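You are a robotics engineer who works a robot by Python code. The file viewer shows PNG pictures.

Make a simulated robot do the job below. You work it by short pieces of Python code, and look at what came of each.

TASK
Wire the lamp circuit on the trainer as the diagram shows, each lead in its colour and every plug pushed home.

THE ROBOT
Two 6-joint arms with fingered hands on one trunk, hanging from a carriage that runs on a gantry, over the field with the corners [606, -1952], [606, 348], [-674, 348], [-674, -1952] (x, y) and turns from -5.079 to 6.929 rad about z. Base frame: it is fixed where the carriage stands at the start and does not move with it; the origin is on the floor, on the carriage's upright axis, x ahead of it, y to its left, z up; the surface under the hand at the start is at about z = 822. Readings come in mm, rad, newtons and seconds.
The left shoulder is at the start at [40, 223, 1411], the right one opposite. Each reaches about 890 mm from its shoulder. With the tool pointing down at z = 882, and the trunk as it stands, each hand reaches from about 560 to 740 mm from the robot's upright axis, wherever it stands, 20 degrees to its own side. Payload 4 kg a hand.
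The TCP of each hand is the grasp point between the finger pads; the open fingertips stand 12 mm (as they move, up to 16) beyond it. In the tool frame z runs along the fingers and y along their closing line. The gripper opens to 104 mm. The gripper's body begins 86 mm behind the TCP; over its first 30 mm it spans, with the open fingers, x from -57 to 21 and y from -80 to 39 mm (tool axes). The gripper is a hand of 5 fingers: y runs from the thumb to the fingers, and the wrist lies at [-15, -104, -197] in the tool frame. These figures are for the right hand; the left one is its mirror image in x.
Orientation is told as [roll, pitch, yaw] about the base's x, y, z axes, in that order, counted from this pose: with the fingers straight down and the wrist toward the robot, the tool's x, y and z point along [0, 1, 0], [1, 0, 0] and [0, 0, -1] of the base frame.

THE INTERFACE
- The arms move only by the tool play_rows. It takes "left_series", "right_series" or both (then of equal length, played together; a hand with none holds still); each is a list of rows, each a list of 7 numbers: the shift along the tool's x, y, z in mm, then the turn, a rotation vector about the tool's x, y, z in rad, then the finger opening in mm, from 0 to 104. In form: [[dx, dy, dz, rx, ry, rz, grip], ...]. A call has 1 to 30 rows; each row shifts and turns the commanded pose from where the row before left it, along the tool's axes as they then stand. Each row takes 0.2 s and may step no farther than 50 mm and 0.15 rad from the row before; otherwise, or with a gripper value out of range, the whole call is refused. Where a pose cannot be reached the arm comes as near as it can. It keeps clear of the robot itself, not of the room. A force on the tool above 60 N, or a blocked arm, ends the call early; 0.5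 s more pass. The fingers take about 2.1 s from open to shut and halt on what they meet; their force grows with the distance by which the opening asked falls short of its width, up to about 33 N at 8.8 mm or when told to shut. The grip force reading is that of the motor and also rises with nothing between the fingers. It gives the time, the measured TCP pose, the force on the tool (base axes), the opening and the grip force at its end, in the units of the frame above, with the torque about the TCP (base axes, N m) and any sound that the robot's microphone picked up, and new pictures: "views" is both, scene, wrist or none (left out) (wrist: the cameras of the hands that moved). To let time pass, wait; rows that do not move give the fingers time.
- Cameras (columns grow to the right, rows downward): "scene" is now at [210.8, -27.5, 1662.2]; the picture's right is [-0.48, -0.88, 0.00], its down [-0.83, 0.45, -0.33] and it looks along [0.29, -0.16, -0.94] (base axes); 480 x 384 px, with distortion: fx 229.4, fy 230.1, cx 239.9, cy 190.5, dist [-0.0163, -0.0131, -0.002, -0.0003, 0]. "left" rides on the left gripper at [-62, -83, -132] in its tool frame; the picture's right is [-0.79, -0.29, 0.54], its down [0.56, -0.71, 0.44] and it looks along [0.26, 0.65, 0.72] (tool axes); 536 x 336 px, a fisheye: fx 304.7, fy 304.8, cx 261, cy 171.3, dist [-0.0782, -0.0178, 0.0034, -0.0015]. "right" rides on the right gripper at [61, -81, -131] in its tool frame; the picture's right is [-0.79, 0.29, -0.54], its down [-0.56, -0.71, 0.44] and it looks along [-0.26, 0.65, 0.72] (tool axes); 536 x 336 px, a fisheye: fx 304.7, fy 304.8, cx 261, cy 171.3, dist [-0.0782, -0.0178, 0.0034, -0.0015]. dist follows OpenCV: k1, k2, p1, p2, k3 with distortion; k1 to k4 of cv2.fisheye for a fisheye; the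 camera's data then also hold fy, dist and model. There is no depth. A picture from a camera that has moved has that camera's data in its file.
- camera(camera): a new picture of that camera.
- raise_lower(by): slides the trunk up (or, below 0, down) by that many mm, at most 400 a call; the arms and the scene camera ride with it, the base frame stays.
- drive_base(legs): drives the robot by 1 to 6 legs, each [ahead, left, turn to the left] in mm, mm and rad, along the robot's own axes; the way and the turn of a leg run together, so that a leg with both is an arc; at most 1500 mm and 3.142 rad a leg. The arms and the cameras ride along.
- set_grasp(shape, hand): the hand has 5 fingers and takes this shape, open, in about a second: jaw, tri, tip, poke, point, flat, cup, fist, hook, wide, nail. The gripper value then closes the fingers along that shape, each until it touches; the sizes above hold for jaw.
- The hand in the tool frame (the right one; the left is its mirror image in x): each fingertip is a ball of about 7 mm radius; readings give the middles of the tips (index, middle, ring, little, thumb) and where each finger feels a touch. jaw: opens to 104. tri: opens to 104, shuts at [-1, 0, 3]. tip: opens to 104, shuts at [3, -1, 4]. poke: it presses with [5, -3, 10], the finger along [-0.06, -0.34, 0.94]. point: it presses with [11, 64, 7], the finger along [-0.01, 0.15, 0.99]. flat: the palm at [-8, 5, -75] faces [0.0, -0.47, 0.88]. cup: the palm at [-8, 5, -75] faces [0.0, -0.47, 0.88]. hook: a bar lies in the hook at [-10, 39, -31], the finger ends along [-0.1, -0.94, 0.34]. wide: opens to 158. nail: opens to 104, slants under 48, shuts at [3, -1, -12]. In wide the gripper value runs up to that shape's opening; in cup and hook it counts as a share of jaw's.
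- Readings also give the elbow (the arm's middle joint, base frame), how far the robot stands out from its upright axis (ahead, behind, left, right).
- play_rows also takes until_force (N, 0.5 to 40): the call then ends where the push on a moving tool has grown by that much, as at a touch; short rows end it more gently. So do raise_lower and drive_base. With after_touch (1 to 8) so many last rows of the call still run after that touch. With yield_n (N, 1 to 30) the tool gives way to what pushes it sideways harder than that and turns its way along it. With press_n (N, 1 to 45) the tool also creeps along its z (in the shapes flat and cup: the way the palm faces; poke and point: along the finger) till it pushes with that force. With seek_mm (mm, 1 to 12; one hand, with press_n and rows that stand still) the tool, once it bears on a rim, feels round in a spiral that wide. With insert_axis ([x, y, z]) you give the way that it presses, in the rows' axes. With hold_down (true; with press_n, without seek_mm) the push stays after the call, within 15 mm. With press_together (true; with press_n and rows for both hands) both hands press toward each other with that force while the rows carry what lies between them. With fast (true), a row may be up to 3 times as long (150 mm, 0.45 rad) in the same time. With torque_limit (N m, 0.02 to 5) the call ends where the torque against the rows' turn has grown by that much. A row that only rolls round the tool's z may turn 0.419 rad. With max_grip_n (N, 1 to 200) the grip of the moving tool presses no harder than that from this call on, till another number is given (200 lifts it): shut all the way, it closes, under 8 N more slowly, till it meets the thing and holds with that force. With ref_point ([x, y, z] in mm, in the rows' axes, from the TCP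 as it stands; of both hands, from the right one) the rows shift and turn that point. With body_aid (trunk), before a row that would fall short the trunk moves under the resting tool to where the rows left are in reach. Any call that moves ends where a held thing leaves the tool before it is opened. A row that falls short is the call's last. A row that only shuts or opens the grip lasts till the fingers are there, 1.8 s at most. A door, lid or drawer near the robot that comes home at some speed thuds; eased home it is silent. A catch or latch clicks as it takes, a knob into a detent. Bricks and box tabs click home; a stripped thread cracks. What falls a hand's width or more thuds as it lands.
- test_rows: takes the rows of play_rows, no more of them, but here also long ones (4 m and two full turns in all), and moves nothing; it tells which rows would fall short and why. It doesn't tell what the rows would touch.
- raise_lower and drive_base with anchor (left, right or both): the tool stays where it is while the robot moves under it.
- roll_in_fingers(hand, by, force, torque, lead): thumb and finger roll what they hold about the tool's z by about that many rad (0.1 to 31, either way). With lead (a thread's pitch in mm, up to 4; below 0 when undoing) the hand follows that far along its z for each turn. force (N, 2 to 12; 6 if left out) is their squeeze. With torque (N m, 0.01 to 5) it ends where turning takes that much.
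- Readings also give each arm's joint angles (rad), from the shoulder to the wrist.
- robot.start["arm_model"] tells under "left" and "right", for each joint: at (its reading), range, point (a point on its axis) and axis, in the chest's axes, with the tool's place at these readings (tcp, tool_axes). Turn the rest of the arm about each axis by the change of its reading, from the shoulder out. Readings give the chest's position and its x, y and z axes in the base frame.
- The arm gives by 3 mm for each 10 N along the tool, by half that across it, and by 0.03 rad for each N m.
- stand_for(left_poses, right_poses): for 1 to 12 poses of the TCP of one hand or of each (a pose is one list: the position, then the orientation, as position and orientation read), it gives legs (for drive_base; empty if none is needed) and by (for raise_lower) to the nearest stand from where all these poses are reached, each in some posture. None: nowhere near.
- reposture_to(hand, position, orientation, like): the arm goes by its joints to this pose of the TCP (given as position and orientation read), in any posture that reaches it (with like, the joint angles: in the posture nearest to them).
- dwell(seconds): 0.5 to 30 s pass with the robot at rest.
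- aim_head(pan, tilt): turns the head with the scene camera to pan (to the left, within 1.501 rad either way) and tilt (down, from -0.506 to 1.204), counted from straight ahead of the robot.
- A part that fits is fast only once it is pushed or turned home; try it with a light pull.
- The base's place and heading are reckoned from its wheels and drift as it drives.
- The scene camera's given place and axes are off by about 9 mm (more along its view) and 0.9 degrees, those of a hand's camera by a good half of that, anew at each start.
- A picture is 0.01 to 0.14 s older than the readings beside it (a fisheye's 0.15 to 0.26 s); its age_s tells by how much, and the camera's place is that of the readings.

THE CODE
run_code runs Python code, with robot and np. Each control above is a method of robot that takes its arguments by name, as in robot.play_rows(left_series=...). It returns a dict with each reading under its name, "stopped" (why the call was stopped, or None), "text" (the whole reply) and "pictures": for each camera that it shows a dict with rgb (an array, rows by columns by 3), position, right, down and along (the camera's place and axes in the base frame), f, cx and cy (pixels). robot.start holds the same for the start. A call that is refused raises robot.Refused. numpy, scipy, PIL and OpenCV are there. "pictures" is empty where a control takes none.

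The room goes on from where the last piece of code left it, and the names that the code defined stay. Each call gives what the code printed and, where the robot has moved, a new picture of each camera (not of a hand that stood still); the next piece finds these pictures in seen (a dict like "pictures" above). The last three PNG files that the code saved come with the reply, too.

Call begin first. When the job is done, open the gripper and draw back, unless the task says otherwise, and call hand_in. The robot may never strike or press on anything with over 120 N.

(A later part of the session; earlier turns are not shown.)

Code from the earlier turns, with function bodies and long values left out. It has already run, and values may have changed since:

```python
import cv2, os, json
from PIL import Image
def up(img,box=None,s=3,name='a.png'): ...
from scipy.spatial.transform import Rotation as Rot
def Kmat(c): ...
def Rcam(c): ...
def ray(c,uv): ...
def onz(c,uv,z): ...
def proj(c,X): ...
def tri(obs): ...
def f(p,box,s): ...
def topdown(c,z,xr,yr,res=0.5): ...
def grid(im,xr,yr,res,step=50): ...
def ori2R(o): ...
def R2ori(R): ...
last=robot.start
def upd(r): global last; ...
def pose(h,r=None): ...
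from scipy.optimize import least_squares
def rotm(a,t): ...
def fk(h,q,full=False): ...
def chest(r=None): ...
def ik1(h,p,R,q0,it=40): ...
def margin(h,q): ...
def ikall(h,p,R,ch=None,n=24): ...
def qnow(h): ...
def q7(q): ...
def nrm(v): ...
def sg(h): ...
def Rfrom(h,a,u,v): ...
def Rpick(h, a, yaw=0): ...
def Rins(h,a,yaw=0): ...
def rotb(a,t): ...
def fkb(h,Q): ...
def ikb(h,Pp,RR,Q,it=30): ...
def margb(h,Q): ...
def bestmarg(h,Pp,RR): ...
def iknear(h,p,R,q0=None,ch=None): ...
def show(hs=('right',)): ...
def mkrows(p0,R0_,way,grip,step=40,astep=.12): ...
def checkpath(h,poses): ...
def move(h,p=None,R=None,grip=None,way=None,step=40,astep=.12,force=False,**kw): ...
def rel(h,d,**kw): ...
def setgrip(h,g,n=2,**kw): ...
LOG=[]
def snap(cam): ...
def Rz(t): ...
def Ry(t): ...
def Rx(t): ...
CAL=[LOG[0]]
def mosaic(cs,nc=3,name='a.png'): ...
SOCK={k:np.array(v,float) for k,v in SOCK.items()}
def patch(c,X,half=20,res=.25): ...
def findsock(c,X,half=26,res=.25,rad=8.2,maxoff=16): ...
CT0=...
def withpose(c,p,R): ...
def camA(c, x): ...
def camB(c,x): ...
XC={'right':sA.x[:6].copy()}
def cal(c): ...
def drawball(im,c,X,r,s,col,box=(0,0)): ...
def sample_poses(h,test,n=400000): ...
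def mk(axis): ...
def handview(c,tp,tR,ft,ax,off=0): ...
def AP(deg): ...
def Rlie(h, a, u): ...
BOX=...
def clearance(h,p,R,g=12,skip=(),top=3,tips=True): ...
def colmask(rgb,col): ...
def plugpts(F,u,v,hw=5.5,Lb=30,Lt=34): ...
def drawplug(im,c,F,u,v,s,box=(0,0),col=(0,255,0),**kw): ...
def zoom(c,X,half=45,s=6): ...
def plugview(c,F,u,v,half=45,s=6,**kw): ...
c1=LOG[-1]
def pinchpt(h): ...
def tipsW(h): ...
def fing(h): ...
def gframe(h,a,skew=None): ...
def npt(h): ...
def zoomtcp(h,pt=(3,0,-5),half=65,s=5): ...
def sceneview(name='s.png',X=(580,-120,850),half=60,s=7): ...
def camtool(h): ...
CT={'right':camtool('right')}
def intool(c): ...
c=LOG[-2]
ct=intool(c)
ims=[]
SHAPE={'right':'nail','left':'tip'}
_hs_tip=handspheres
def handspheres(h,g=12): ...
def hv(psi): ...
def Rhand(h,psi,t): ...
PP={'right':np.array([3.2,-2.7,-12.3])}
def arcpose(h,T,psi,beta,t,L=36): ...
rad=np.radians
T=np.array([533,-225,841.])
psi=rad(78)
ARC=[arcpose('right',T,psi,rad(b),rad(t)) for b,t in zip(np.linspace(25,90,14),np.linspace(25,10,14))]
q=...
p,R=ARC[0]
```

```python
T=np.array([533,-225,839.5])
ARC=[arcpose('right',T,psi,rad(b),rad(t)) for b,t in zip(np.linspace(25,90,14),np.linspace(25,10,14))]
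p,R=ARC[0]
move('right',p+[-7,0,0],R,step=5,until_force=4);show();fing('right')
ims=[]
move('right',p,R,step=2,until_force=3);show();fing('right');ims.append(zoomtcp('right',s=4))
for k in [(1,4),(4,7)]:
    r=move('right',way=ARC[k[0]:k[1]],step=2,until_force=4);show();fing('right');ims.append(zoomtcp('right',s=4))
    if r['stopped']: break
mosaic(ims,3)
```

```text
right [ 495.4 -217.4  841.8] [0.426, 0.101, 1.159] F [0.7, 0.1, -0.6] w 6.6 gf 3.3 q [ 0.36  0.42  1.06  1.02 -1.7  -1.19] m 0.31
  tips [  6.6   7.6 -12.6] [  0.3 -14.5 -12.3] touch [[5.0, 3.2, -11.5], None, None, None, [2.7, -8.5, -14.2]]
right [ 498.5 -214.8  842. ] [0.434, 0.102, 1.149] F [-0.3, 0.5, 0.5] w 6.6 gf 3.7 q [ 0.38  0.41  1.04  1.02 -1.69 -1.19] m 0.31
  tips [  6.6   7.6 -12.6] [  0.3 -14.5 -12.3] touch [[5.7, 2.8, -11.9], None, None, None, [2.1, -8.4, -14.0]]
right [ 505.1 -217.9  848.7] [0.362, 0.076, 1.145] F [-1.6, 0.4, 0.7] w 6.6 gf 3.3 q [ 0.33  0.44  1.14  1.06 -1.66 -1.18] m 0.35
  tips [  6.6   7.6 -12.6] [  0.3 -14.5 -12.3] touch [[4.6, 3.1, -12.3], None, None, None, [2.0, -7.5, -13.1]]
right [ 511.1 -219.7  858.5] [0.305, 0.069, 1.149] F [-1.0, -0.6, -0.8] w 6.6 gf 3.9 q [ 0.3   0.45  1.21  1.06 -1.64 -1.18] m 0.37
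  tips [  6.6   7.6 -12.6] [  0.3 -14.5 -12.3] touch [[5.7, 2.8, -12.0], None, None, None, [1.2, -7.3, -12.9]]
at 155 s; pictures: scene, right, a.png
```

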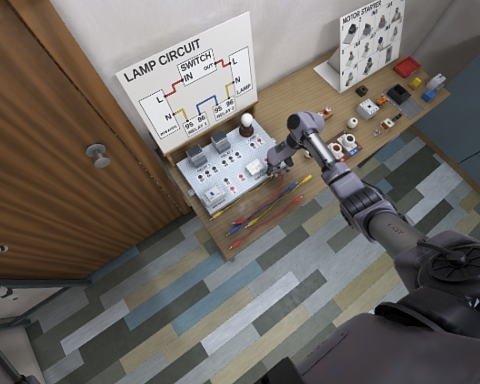

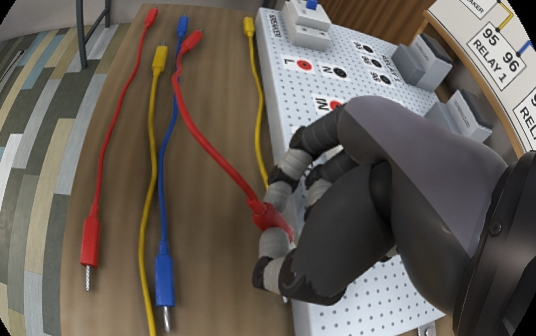

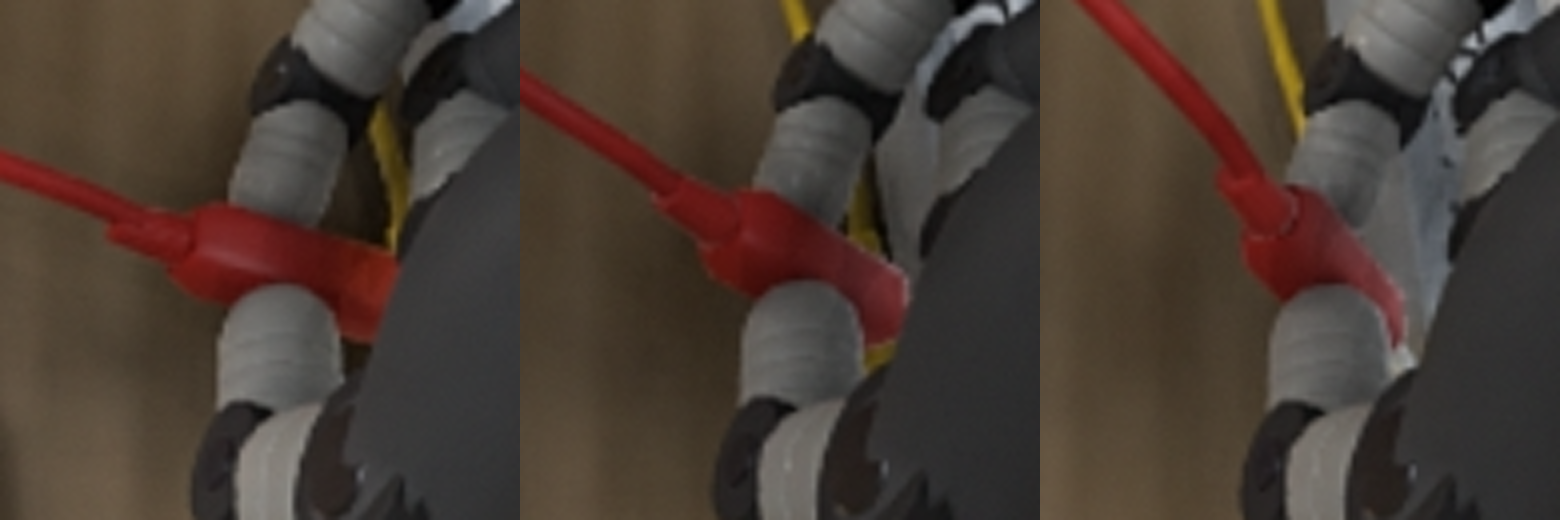

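```python
ims=[]
for k in [(7,10),(10,12),(12,14)]:
    r=move('right',way=ARC[k[0]:k[1]],step=2,until_force=4);show();fing('right');ims.append(zoomtcp('right',pt=(3,0,5),s=4))
    if r['stopped']: break
mosaic(ims,3);sceneview()
```

```text
right [ 522.9 -220.6  858.9] [0.252, 0.064, 1.137] F [-0.9, -0.2, -0.7] w 6.6 gf 3.6 q [ 0.29  0.45  1.23  1.06 -1.59 -1.19] m 0.41
  tips [  7.2   7.7 -11.3] [  0.3 -14.5 -12.3] touch [[6.3, 4.4, -12.9], None, None, None, [1.6, -8.2, -10.7]]
right [ 528.9 -221.4  863.3] [0.206, 0.047, 1.134] F [-1.1, 0.2, -0.1] w 6.6 gf 3.7 q [ 0.27  0.47  1.27  1.08 -1.56 -1.2 ] m 0.45
  tips [  7.2   7.7 -11.3] [  0.3 -14.5 -12.3] touch [[6.9, 4.9, -11.8], None, None, None, [2.8, -7.7, -11.3]]
right [ 535.3 -224.5  861.7] [0.17, 0.033, 1.14] F [-1.2, 0.6, 0.0] w 6.6 gf 3.9 q [ 0.27  0.47  1.27  1.08 -1.54 -1.23] m 0.47
  tips [  7.    8.6 -12.4] [  0.3 -14.5 -12.3] touch [[5.2, 3.9, -12.0], None, None, None, [1.9, -7.8, -10.6]]
at 162 s; pictures: scene, right, a.png, s.png
```

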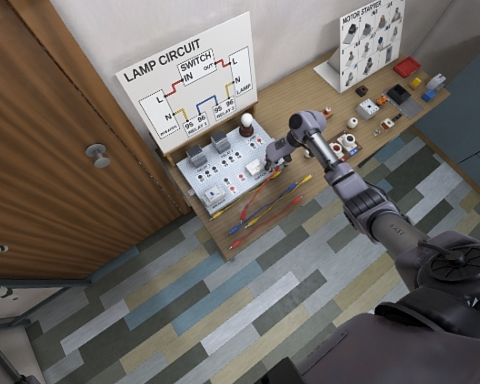

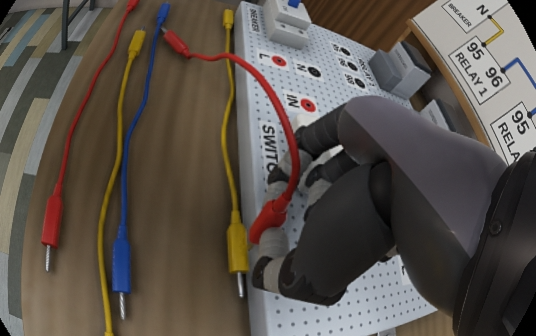

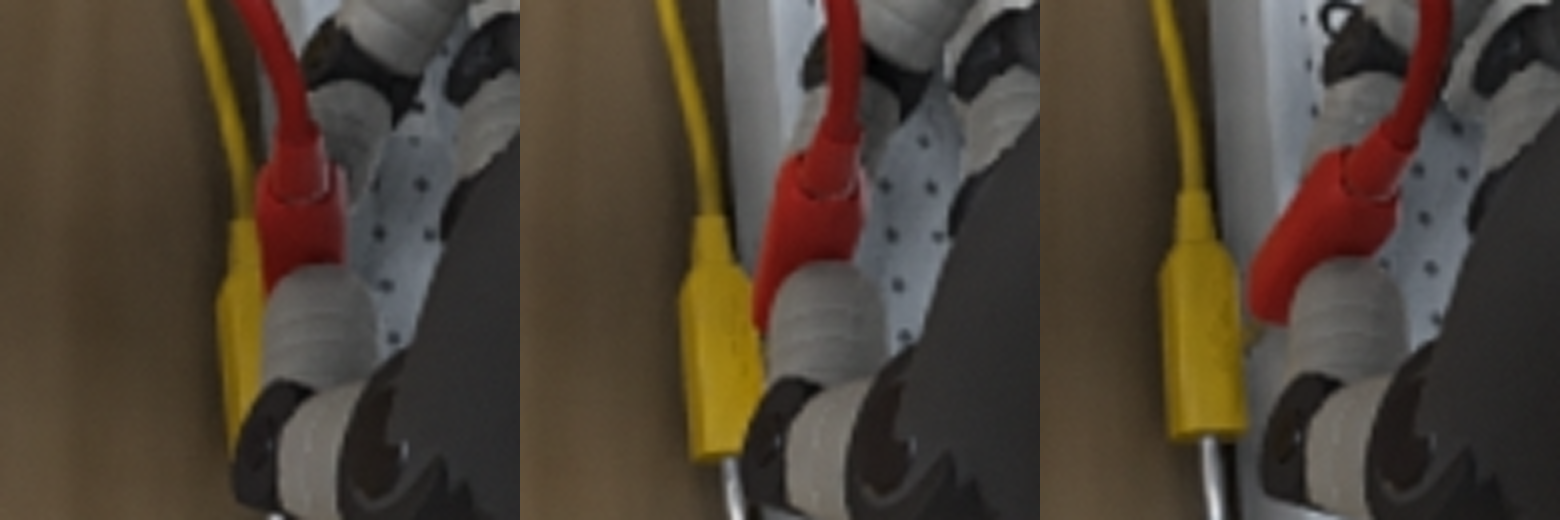

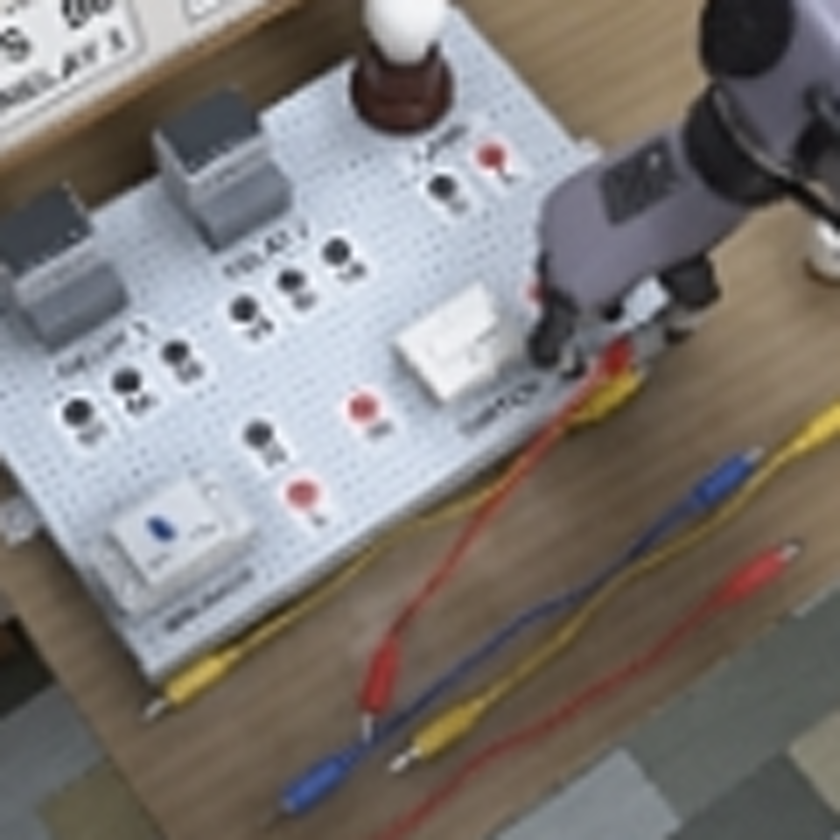

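```python
move('right',way=[(pose('right')[0]+[-4,0,8],pose('right')[1]),(pose('right')[0]+[-4,0,28],pose('right')[1])],step=6)
R=Rhand('right',rad(50),rad(10))
move('right',np.array([565,-228,902.])-R@PP['right'],R,step=8,astep=.07);upd(robot.dwell(seconds=.6));show();fing('right')
c=snap('right');ct=intool(c)
ims=[zoom(ct,PP['right']+[0,0,8],45,8)[0]]
G_=gframe('right',rad(80));im=plugview(ct,PP['right']+20*G_[:,0],G_[:,0],G_[:,1],half=45,s=8);ims.append(im)
print(zoom(ct,PP['right']+[0,0,8],45,8)[1],zoom(ct,PP['right']+8*G_[:,0],45,8)[1])
mosaic(ims,2);sceneview()
```

```text
right [ 566.8 -229.1  889.8] [0.173, 0.038, 0.648] F [0.4, 0.3, -1.3] w 6.6 gf 3.6 q [ 0.17  0.51  1.47  1.02 -1.29 -0.69] m 0.72
  tips [  7.    8.6 -12.4] [  0.3 -14.5 -12.3] touch [[5.5, 3.5, -12.2], None, None, None, [1.4, -7.8, -11.8]]
[221 180] [223 181]
at 166 s; pictures: scene, right, a.png, s.png
```

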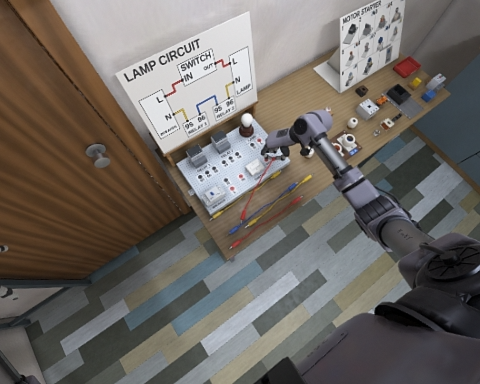

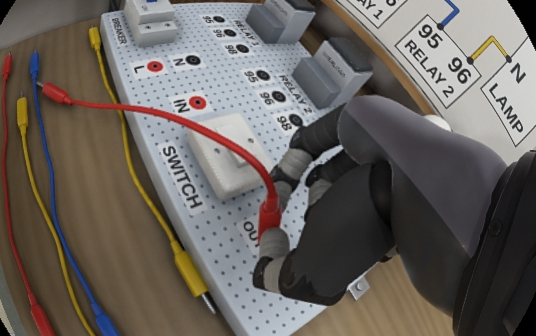

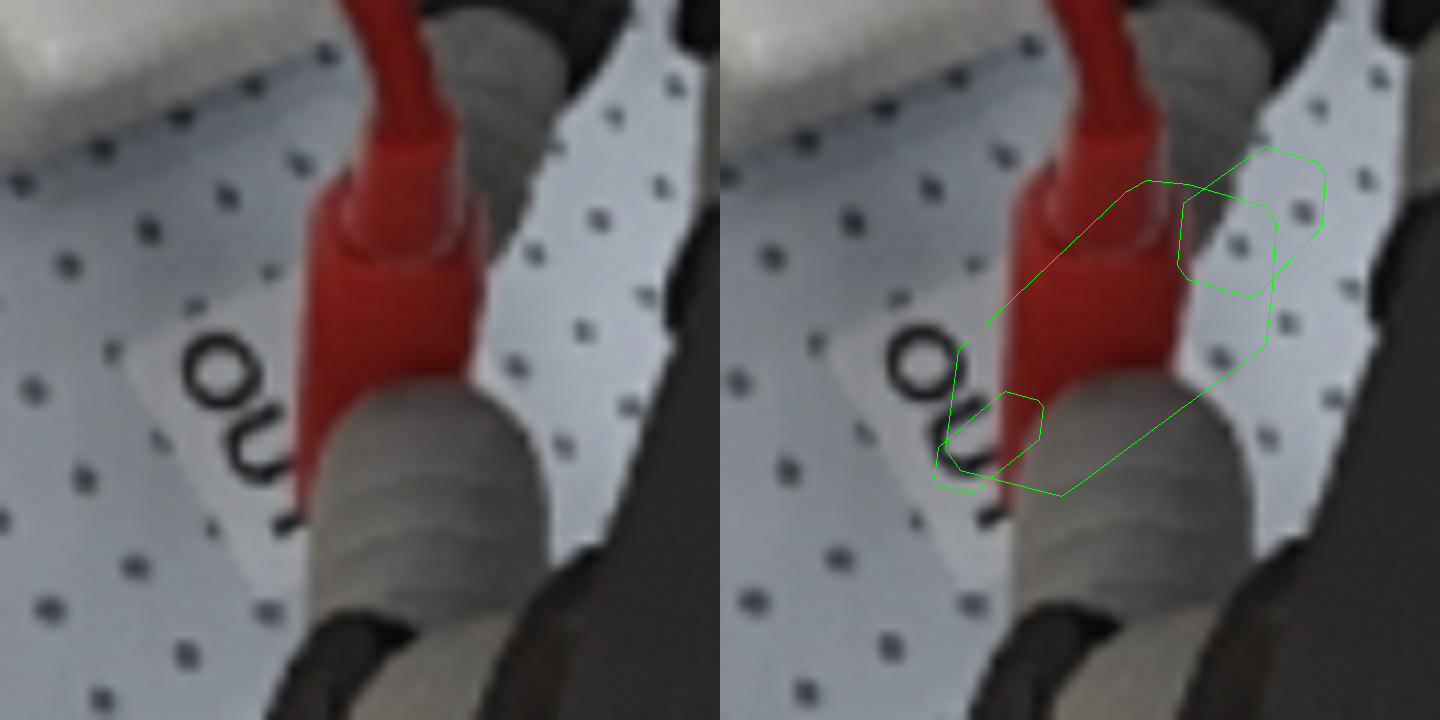

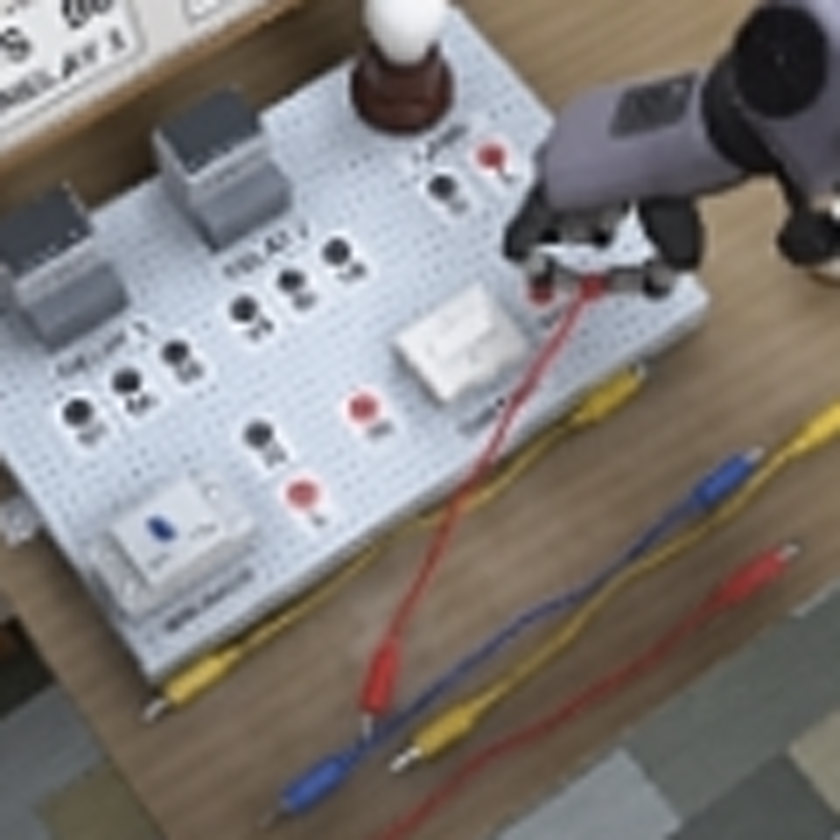

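```python
ims=[]
for F_ in [10,14]:
    r=setgrip('right',0,6,max_grip_n=F_);show();fing('right');ims.append(zoomtcp('right',pt=(3,0,-3),half=50,s=6))
    if r['stopped']: break
print(r['text'][-600:])
mosaic(ims,2)
```

```text
right [ 566.8 -229.2  889.8] [0.173, 0.038, 0.648] F [-0.3, -0.2, 0.8] w 5.6 gf 4.3 q [ 0.17  0.51  1.47  1.02 -1.29 -0.69] m 0.72
  tips [  6.8   7.7 -11.4] [  0.3 -14.5 -12.3] touch [[5.9, 3.9, -10.9], None, None, None, [1.9, -8.7, -9.3]]
right [ 566.8 -229.1  889.8] [0.171, 0.037, 0.648] F [0.2, -0.1, 1.2] w 5.9 gf 6.5 q [ 0.17  0.51  1.47  1.02 -1.29 -0.69] m 0.72
  tips [  6.8   7.7 -11.4] [  0.3 -14.5 -12.3] touch [[5.0, 3.4, -12.2], None, None, None, [1.9, -8.4, -9.2]]
8, 7.7, -11.4], [-9.9, -1.9, -57.8], [-27.2, -4.2, -65.2], [-43.0, -7.4, -70.0], [0.3, -14.5, -12.3]]
right_touch: [[5.0, 3.4, -12.2], -, -, -, [1.9, -8.4, -9.2]]
right_joint angles: [0.175, 0.51, 0.0, 1.466, 1.019, -1.288, -0.693]
right_elbow: [210.0, -242.8, 1118.5]
right joints allow a turn about the tool's z of: [3.316, -1.047]
trunk travel left (down, up): [-741.0, 59.0]
robot x, y, heading: [90.2, 148.3, -0.007]
stands out: [587.0, 94.0, 487.0, 528.0]
chest position: [89.1, 150.0, 1408.3]
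chest axes: [[1.0, -0.0012, 0.0], [0.0012, 1.0, 0.0], [0.0, 0.0, 1.0]]
head pan, tilt: [-0.6, 1.201]
at 169 s; pictures: scene, a.png
```

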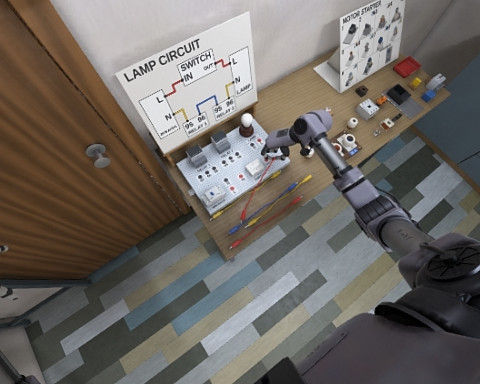

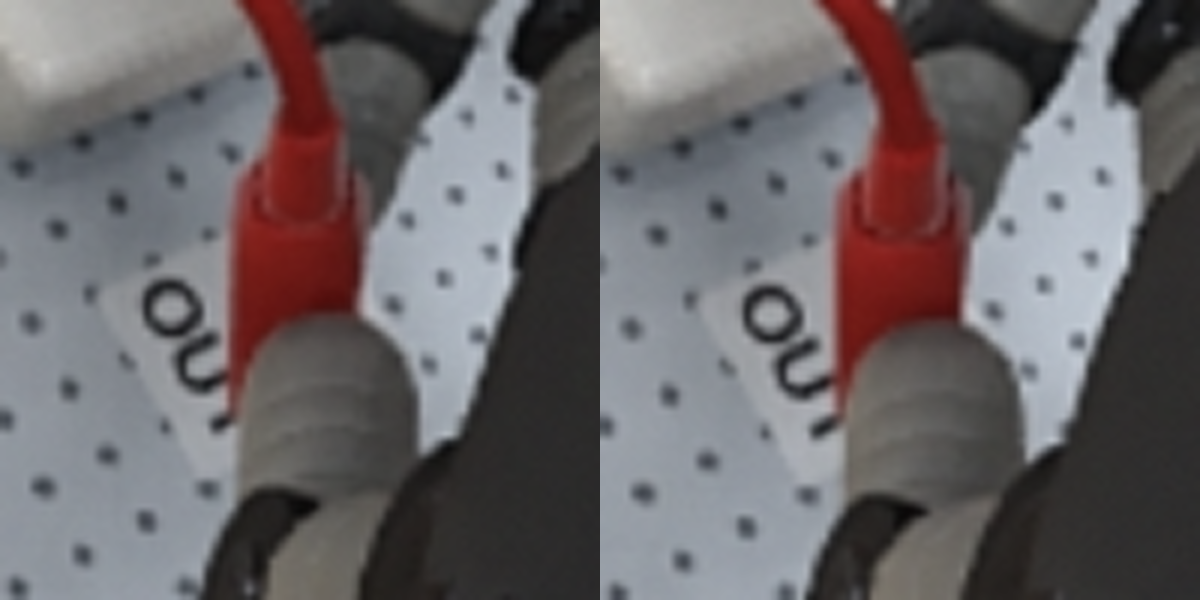

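```python
ims=[]
upd(robot.dwell(seconds=3));show();fing('right');ims.append(zoomtcp('right',pt=(3,0,-3),half=50,s=5))
r=setgrip('right',0,6,max_grip_n=20);show();fing('right');ims.append(zoomtcp('right',pt=(3,0,-3),half=50,s=5))
upd(robot.dwell(seconds=3));show();fing('right');ims.append(zoomtcp('right',pt=(3,0,-3),half=50,s=5))
mosaic(ims,3)
```

```text
right [ 566.8 -229.1  889.8] [0.173, 0.039, 0.648] F [-0.3, -0.5, -1.0] w 5.9 gf 6.2 q [ 0.17  0.51  1.47  1.02 -1.29 -0.69] m 0.72
  tips [  6.8   7.7 -11.4] [  0.3 -14.5 -12.3] touch [[4.7, 2.5, -12.3], None, None, None, [1.8, -7.7, -10.5]]
right [ 566.8 -229.1  889.8] [0.173, 0.039, 0.648] F [-0.7, 0.5, 0.3] w 5.6 gf 9.3 q [ 0.17  0.51  1.47  1.02 -1.29 -0.69] m 0.72
  tips [  6.8   7.7 -11.4] [ -0.7 -12.8 -13.1] touch [[5.5, 3.4, -11.0], None, None, None, [2.8, -8.2, -9.0]]
right [ 566.8 -229.1  889.8] [0.173, 0.039, 0.648] F [0.7, -0.6, -0.4] w 5.6 gf 9.4 q [ 0.17  0.51  1.47  1.02 -1.29 -0.69] m 0.72
  tips [  6.8   7.7 -11.4] [ -0.7 -12.8 -13.1] touch [[5.2, 4.1, -11.3], None, None, None, [2.8, -7.7, -8.9]]
at 176 s; pictures: scene, a.png
```

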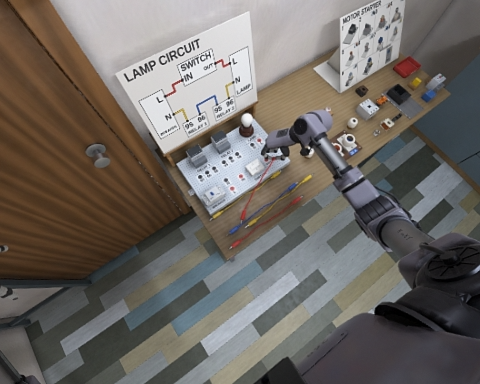

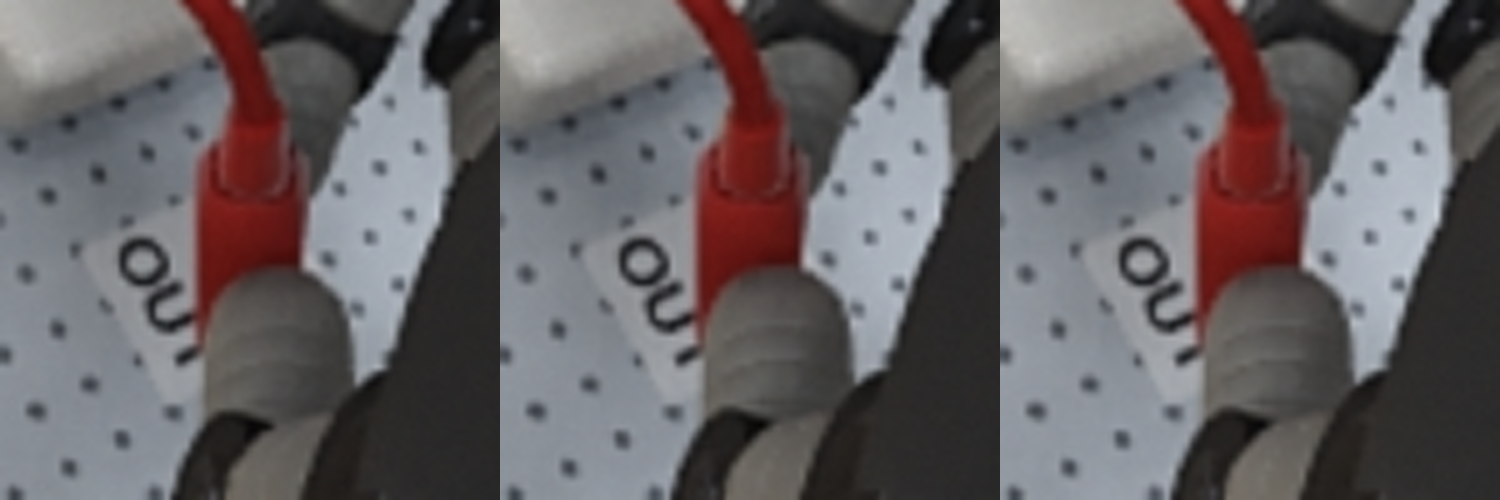

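```python
CT['left']=CT0['left'];XC['left']=np.zeros(6)
def observer(h,target,zmin=960,n=600000,elev=(15,45),dmin=170,extra=None,top=3):
    t,Rt=CT[h];S_=handspheres(h,30)[[0,4,8,12,16,20,30,40,48,-1,-2,-6,-7]]
    def test(p,R,ps,Q):
        cpos=p+R@t;d=np.array(target)-cpos;n_=np.linalg.norm(d,axis=1);d/=n_[:,None]
        dc=np.einsum('nij,ni->nj',R@Rt,d)
        el=np.degrees(np.arcsin(-d[:,2]))
        ok=(dc[:,2]>.85)&(dc[:,0]*-sg(h)>.1)&(np.abs(dc[:,1])<.35)&(el>elev[0])&(el<elev[1])&(n_>dmin)&(n_<450)
        sc=np.where(ok,-n_,-1e4)
        for i in np.where(ok)[0]:
            X=S_[:,:3]@R[i].T+p[i]
            if (X[:,2]-S_[:,3]).min()<zmin or (X[:,0]+S_[:,3]).max()>770 or ps[i,2:,2].min()<zmin+70 or np.linalg.norm(X-target,axis=1).min()<170 or (extra and not extra(p[i],R[i],ps[i],X)): sc[i]=-1e4
        return sc
    return sample_poses(h,test,n)
o=observer('left',[580,-225,870],zmin=940)
for s_,q,p,R in o: print(round(s_),q,p,R2ori(R),'cam',p+R@CT['left'][0])
```

```text
-393 [ 0.97 -0.26  0.24  1.45 -1.29 -2.49] [ 678.72   -8.27 1002.63] [ 0.78 -0.68 -2.16] cam [618.01 147.65 990.01]
-422 [ 0.84 -0.26  0.52  1.12 -1.72  2.45] [ 622.94   15.59 1015.25] [ 1.66  0.51 -2.96] cam [706.98 158.85 991.35]
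-427 [ 0.77 -0.25  0.58  1.11 -1.67  1.88] [ 613.14   23.88 1005.71] [ 2.11  0.94 -2.73] cam [ 714.4   157.64 1002.15]
at 176 s; pictures: none, as the robot has not moved
```

```python
T=np.array([532,-215,839.])
ARC=[arcpose('right',T,psi,rad(b),rad(t)) for b,t in zip(np.linspace(62,96,9),np.linspace(10,6,9))]
p,R=ARC[0]
move('right',p+[-12,0,30],R,step=8,astep=.07)
r=move('right',p+[-9,0,0],R,step=4,until_force=3);show()
ims=[zoomtcp('right',pt=(3,0,0),half=50,s=5)]
for k in [(0,5),(5,9)]:
    r=move('right',way=ARC[k[0]:k[1]],step=2,until_force=5);show();fing('right');ims.append(zoomtcp('right',pt=(3,0,0),half=50,s=5))
    if r['stopped']: break
mosaic(ims,3)
```

```text
right [ 508.5 -211.6  856.9] [0.17, 0.043, 1.134] F [0.1, -0.6, -0.3] w 5.8 gf 9.1 q [ 0.16  0.48  1.41  1.09 -1.51 -1.16] m 0.5
right [ 526.8 -211.3  860.3] [0.142, 0.03, 1.133] F [-0.4, -0.6, 0.4] w 5.7 gf 8.9 q [ 0.21  0.47  1.37  1.08 -1.5  -1.19] m 0.51
  tips [  6.8   7.7 -11.4] [  1.3 -13.4 -13.4] touch [[5.6, 3.9, -11.9], None, None, None, [3.8, -8.4, -9.7]]
right [ 538.6 -215.3  862.5] [0.099, 0.022, 1.132] F [-1.1, 0.9, -0.6] w 5.2 gf 8.9 q [ 0.21  0.47  1.37  1.07 -1.47 -1.21] m 0.53
  tips [  6.8   7.7 -11.4] [ -1.3 -12.9 -12.9] touch [[4.6, 2.4, -11.1], None, None, None, [2.0, -6.9, -11.4]]
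at 185 s; pictures: scene, right, a.png
```

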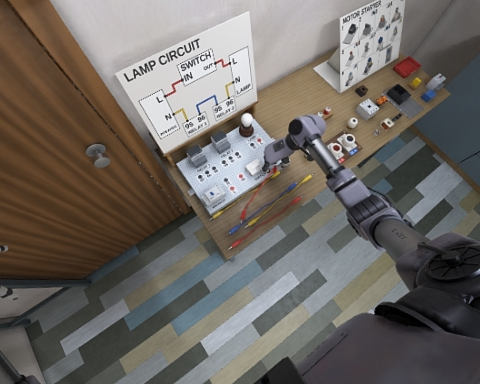

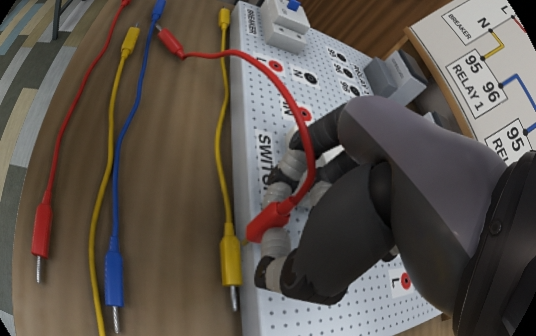

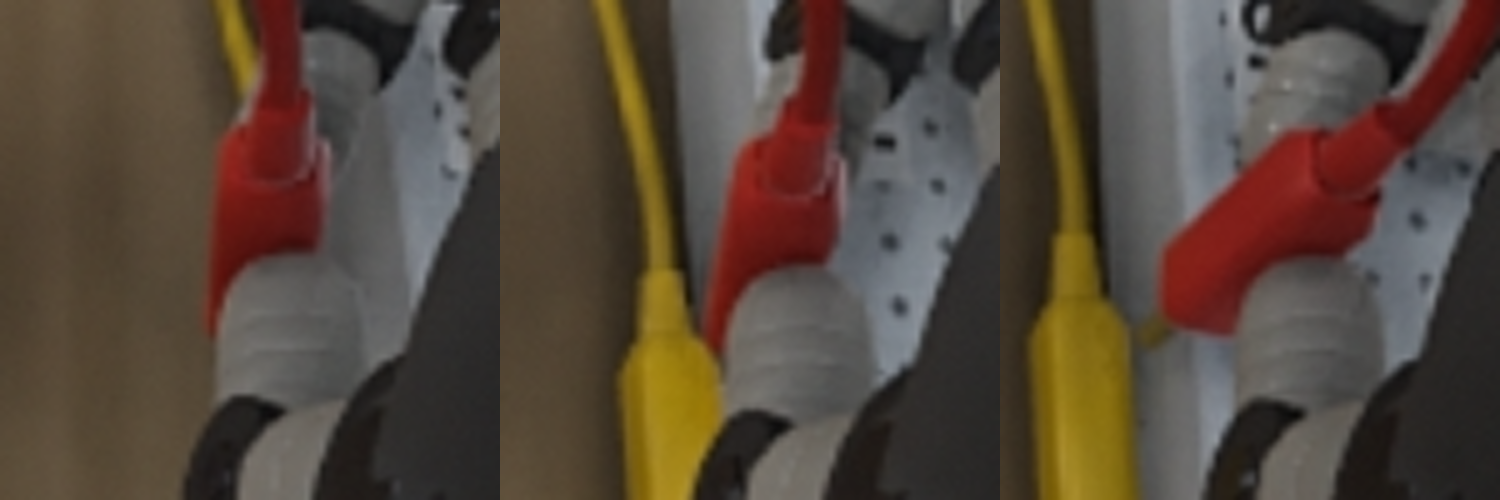

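```python
BOX['switch']=[566,615,-191,-131,850,868];BOX['rocker']=[580,601,-180,-142,850,873]
move('right',way=[(pose('right')[0]+[-4,0,4],pose('right')[1]),(pose('right')[0]+[-4,0,24],pose('right')[1])],step=5)
R=Rhand('right',rad(70),rad(6))
move('right',np.array([592,-232,897.])-R@PP['right'],R,step=8,astep=.07);upd(robot.dwell(seconds=.6));show();fing('right')
c=snap('right');ct=intool(c)
im,b=zoom(ct,PP['right']+[0,0,8],45,8);print(b)
G_=gframe('right',rad(88));im2=plugview(ct,PP['right']+20*G_[:,0],G_[:,0],G_[:,1],half=45,s=8)
mosaic([im,im2],2);sceneview()
```

```text
right [ 594.6 -231.9  884.4] [0.102, 0.019, 1.001] F [0.3, 0.4, -0.3] w 5.8 gf 9.1 q [ 0.39  0.45  1.19  1.03 -1.44 -1.16] m 0.56
  tips [  6.8   7.7 -11.4] [ -0.7 -12.4 -13.2] touch [[5.0, 3.8, -11.2], None, None, None, [2.0, -8.2, -10.8]]
[221 180]
at 191 s; pictures: scene, right, a.png, s.png
```

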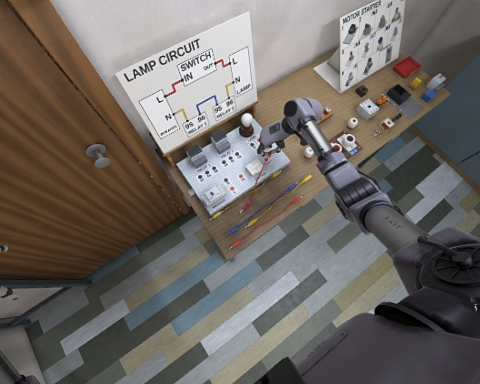

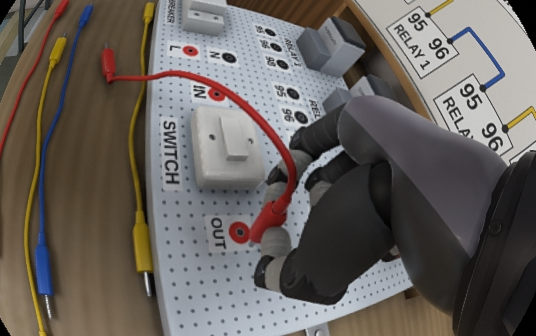

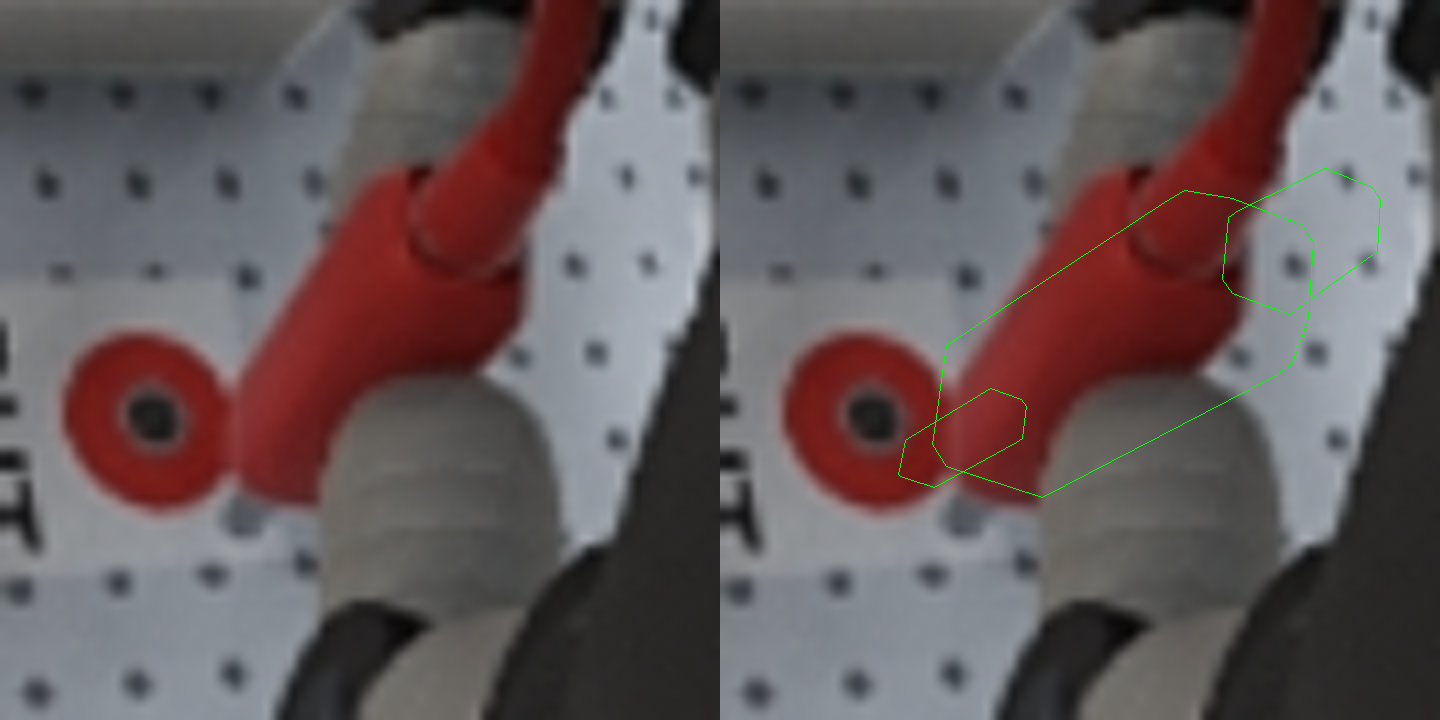

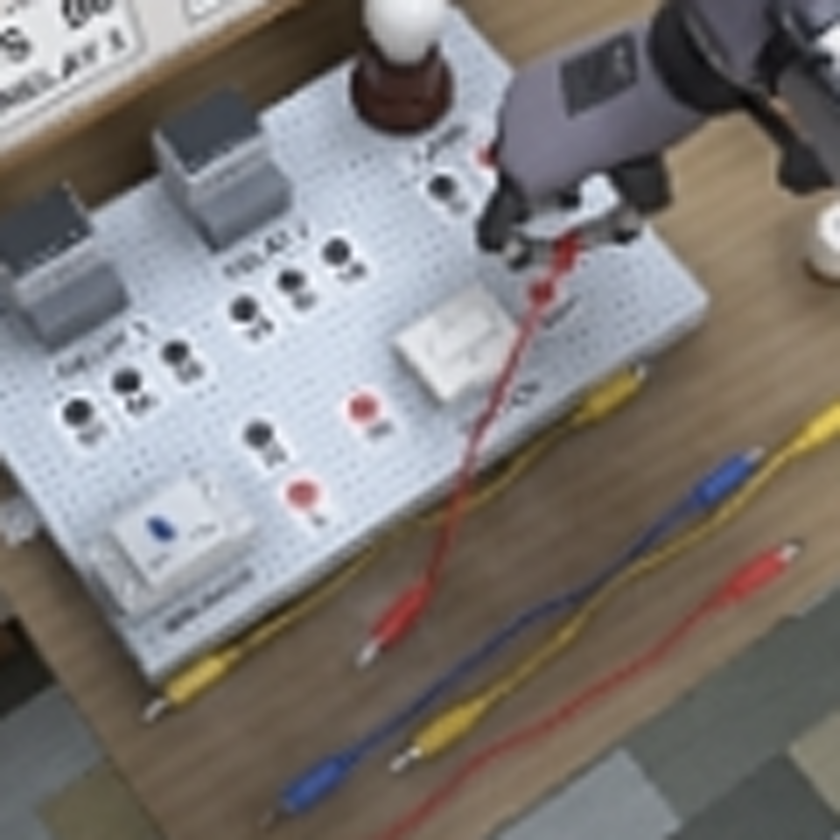

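```python
def rsq(hw,cr,n=4):
    P_=[]
    for k,(sx,sy) in enumerate([(1,1),(-1,1),(-1,-1),(1,-1)]):
        for th in np.linspace(k*np.pi/2,(k+1)*np.pi/2,n): P_.append([sx*(hw-cr)+cr*np.cos(th),sy*(hw-cr)+cr*np.sin(th)])
    return np.array(P_)
PM=dict(hw=5.5,cr=2.2,Lb=30.5,Lt=34.5,rt=3.9,r1=3.4,r2=2.7,Lr=43.5,Lp=16.)
def plugpts(F,u,v,**kw):
    m={**PM,**kw};w=np.cross(u,v);sec=rsq(m['hw'],m['cr']);cir=rsq(1,1)
    ring=lambda s,S_:F+s*u+np.outer(S_[:,0],v)+np.outer(S_[:,1],w)
    return ring(0,sec),ring(-m['Lb'],sec),ring(-m['Lt'],cir*m['rt']),ring(-m['Lt'],cir*m['r1']),ring(-m['Lr'],cir*m['r2']),ring(0,cir*1.9),ring(m['Lp']-3,cir*1.9),ring(m['Lp'],cir*.8)
def sdpoly(Hh,pts):
    A_=Hh;B_=np.roll(Hh,-1,0);E=B_-A_;D=pts[:,None]-A_[None]
    t=((D*E).sum(2)/(E*E).sum(1).clip(1e-9)).clip(0,1);d=np.linalg.norm(D-t[...,None]*E,axis=2).min(1)
    cr=E[None,:,0]*D[...,1]-E[None,:,1]*D[...,0];ins=(cr>=0).all(1)|(cr<=0).all(1)
    return np.where(ins,-d,d)
def hull(uv): return uv[cv2.convexHull(uv.astype(np.float32),returnPoints=False)[:,0]]
def sdplug(c,F,u,v,pts,**kw):
    rg=plugpts(F,u,v,**kw)
    return np.minimum(sdpoly(hull(proj(c,np.vstack(rg[:3]))),pts),sdpoly(hull(proj(c,np.vstack(rg[3:5]))),pts))
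def chroma(rgb,col):
    f=rgb.astype(np.float32);r,g,b=f[...,0],f[...,1],f[...,2]
    return {'red':r-.5*g-.5*b-(g-b).clip(0)*1.5,'blue':b-.5*r-.5*g,'yellow':np.minimum(r,g*1.2)-b-.3*r}[col]
def edges(c,col,uv0,half=40,s=4):
    H,W=c['rgb'].shape[:2];x0=int(max(0,uv0[0]-half));y0=int(max(0,uv0[1]-half))
    ch=chroma(c['rgb'][y0:y0+2*half,x0:x0+2*half],col);ch=cv2.resize(ch,None,fx=s,fy=s,interpolation=cv2.INTER_CUBIC)
    k=np.ones((5*s+1,5*s+1),np.uint8);mx=cv2.dilate(ch,k);mn=cv2.erode(ch,k)
    m=((ch>(mx+mn)/2)&(mx-mn>22)&(mx>25))|(mn>25)&(mx-mn<.55*mx)
    cs,_=cv2.findContours(m.astype(np.uint8),cv2.RETR_LIST,cv2.CHAIN_APPROX_NONE)
    if not cs: return np.zeros((0,2))
    p=np.vstack([q[::3,0] for q in cs if len(q)>30]).astype(float)
    return (p+.5)/s-.5+[x0,y0]
def frame_from(x,G0):
    G_=Rot.from_rotvec(x[3:6]).as_matrix()@G0;return x[:3],G_[:,0],G_[:,1]
def fitplug(views,col,F0,u0,v0,prior=None,gates=(6,3,2,1.5),excl=None,**kw):
    G0=np.array([u0,v0,np.cross(u0,v0)]).T;x=np.r_[F0,0,0,0.]
    E=[edges(c,col,proj(c,F0-15*u0)[0],60) for c in views]
    if excl is not None: E=[e[~excl(e)] for e in E]
    for g in gates:
        F,u,v=frame_from(x,G0);Es=[]
        for c,e in zip(views,E):
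            d=sdplug(c,F,u,v,e,**kw);a_,b_=proj(c,[F-PM['Lr']*u+2*u,F]);tt=(e-a_)@(b_-a_)/((b_-a_)@(b_-a_))
            Es.append(e[(np.abs(d)<g)&(tt>0)])
        def res(x):
            F,u,v=frame_from(x,G0);r=[sdplug(c,F,u,v,e,**kw) for c,e in zip(views,Es)]
            return np.concatenate(r+([prior(F,u,v)] if prior else []))
        s_=least_squares(res,x,loss='soft_l1',f_scale=.7,x_scale=[1,1,1,.03,.03,.03],diff_step=None);x=s_.x
    return (*frame_from(x,G0),Es,s_)
def fitview(c,F,u,v,e=None,half=45,s=8):
    im,b=zoom(c,F-12*u,half,s);drawplug(im,c,F,u,v,s,b)
    if e is not None:
        for p in ((e-b+.5)*s-.5): cv2.circle(im,tuple(p.round().astype(int).tolist()),1,(0,255,255),-1)
    return im
# check the model on a lying plug from several views
vs=[cal(c) for c in [CAL[0],CAL[7],CAL[8],c1]]
F,u,v,Es,s_=fitplug(vs,'blue',np.array([449.5,-263.5,827]),nrm([.02,-1,0]),nrm([1,.02,0]));print(F,u,v,s_.fun.std())
mosaic([fitview(c,F,u,v,e,45,4) for c,e in zip(vs,Es)],4,'b.png')
THUMB={'right':np.array([[259,250],[260,240],[263,231],[268,226],[276,224],[284,227],[290,234],[293,250],[293,300],[250,300],[250,256]],float)}
def thumbex(h): return lambda e: sdpoly(hull(THUMB[h]),e)<.5
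def pinchprior(h,tipuv=None,c=None):
    ft=np.array(last[h+'_fingertips']);mid=(ft[0]+ft[4])/2;vv=nrm(ft[0]-ft[4])
    def pr(F,u,v):
        d=mid-F;w=np.cross(u,v);r=[3*(d@v)/.7,3*(d@w)/2,3*(d@u+21)/3,3*(vv@u)/.25,3*(vv@w)/.25]
        if tipuv is not None: r+=list(4*(proj(c,F+15*u)[0]-tipuv))
        return np.array(r)
    return pr
c=LOG[-2];ct=intool(c);tipuv=(np.array([242,520])+.5)/8-.5+[221,180]
G_=gframe('right',rad(75))
F,u,v,Es,s_=fitplug([ct],'red',PP['right']+20*G_[:,0],G_[:,0],G_[:,1],prior=pinchprior('right',tipuv,ct),excl=thumbex('right'))
print(F,u,v,s_.fun.std(),s_.fun[-7:],'tip',F+16*u,'world dir',c['tR']@u)
mosaic([fitview(ct,F,u,v,Es[0])],1)
```

```text
[ 449.48 -263.96  826.59] [ 0.03 -1.    0.  ] [ 1.    0.03 -0.06] 0.41722824877129516
[ 0.16 -3.46  8.43] [-0.26 -0.02  0.96] [0.23 0.97 0.09] 0.5656395259820569 [-0.35  4.12  0.22 -0.41 -1.4   0.14 -0.99] tip [-4.06 -3.85 23.86] world dir [ 0.11 -0.13 -0.99]
at 191 s; pictures: b.png, a.png
```

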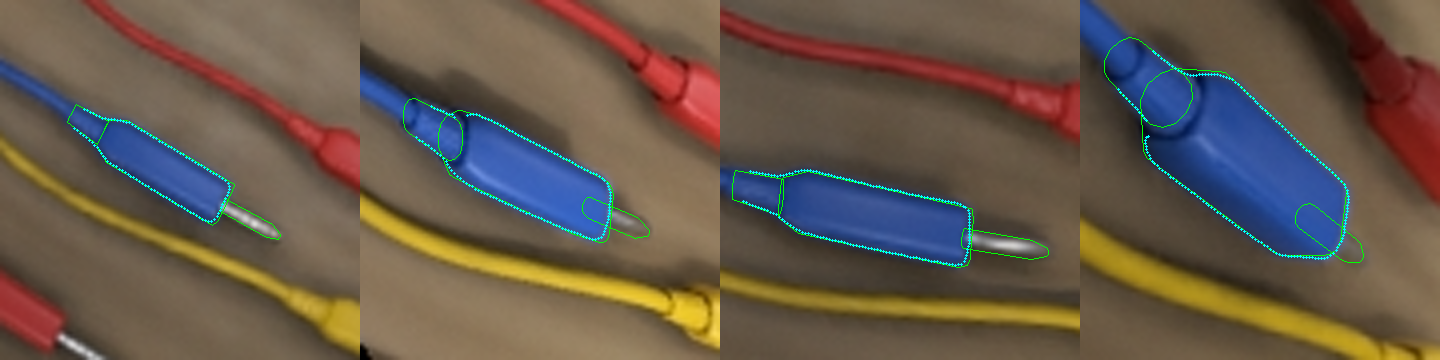

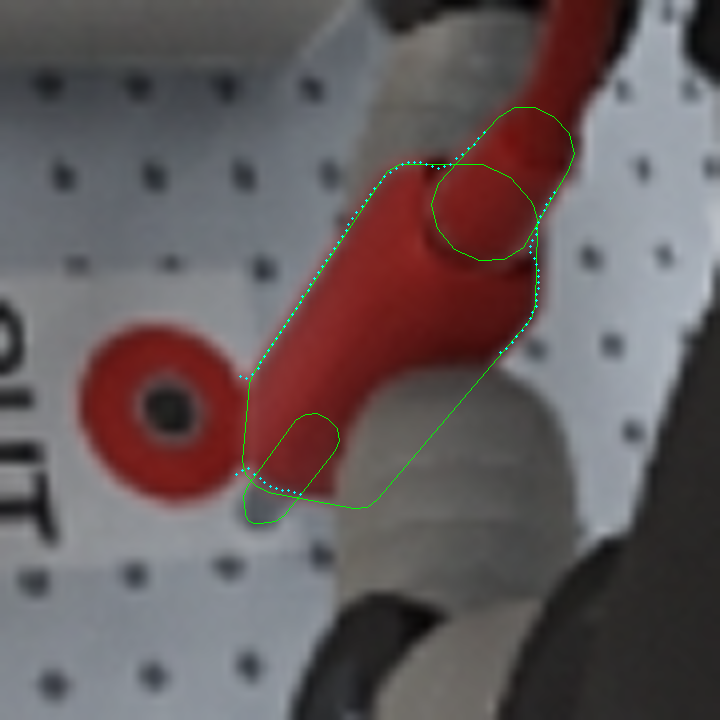

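```python
HELD={'right':dict(F=F,u=u,v=v,col='red')}
def Rup(h,psi):
    H_=HELD[h];Gt=np.array([H_['u'],H_['v'],np.cross(H_['u'],H_['v'])]).T
    uw=np.array([0,0,-1.]);vw=hv(psi);return np.array([uw,vw,np.cross(uw,vw)]).T@Gt.T
def tipt(h): return HELD[h]['F']+16*HELD[h]['u']
def measure(h,tipuv=None,c=None,name='a.png',socks=(),starts=None):
    if c is None: upd(robot.dwell(seconds=.5));c=snap(h)
    ct=intool(c);H_=HELD[h];best=None
    ft=np.array(last[h+'_fingertips']);mid=(ft[0]+ft[4])/2
    for da in (starts or [0]):
        Rr=rotm(H_['v'],rad(da)*sg(h));F0=mid+Rr@(H_['F']-mid)
        F,u,v,Es,s_=fitplug([ct],H_['col'],F0,Rr@H_['u'],H_['v'],prior=pinchprior(h,tipuv,ct),excl=thumbex(h))
        sc=(np.abs(s_.fun[:len(Es[0])])<.7).sum()
        if best is None or sc>best[0]: best=(sc,F,u,v,Es,s_)
    sc,F,u,v,Es,s_=best;H_.update(F=F,u=u,v=v)
    cc=cal(c);Rw=Rcam(cc)@CT[h][1].T;pw=cc['position']-Rw@CT[h][0]
    d=mid-F;print('fit n',sc,'/',len(Es[0]),'u',u,'tip',tipt(h),'s',round(d@u,1),'off',round(d@np.cross(u,v),1),'| world dir',Rw@u,'tip',pw+Rw@tipt(h))
    im=fitview(ct,F,u,v,Es[0]);raw,b=zoom(ct,F-12*u,45,8)
    for k in socks:
        ok,uv,Xn,sc,err,rr=findsock(cc,SOCK[k],maxoff=6);print('  ',k,ok,Xn-SOCK[k],round(sc,2))
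        cv2.drawMarker(im,tuple((((proj(cc,SOCK[k])[0]-b)+.5)*8-.5).round().astype(int).tolist()),(255,255,0),0,14)
    print('  box',b);mosaic([raw,im],2,name);return c
h='right';R=Rup(h,rad(66))
print(R2ori(R),clearance(h,SOCK['OUT']+[0,0,-16]-R@tipt(h),R,8,top=4))
move(h,SOCK['OUT']+[0,0,5]-R@tipt(h),R,step=5,astep=.05);show()
c=measure(h,socks=['OUT','IN','BN','BL'],starts=[0,-8,8])
```

```text
[ 0.27 -0.02  0.9 ] [(8.2, 'switch', 3), (13.5, 'board', 12), (16.4, 'rocker', 3), (42.0, 'table', 12)]
right [ 598.2 -223.5  880. ] [0.267, -0.023, 0.897] F [0.1, 0.5, 0.4] w 5.1 gf 8.7 q [ 0.48  0.45  1.    1.1  -1.46 -1.1 ] m 0.54
fit n 101 / 105 u [-0.26 -0.03  0.96] tip [-3.59 -4.07 23.96] s -20.8 off 3.2 | world dir [-0.   -0.01 -1.  ] tip [ 591.68 -224.3   854.93]
   OUT False [-0.27 -0.58  0.  ] 0.74
   IN True [-0.4  -0.49  0.  ] 0.98
   BN True [-0.19 -0.16  0.  ] 0.98
   BL True [-0.15 -0.06  0.  ] 0.98
  box [219 181]
at 198 s; pictures: scene, right, a.png
```

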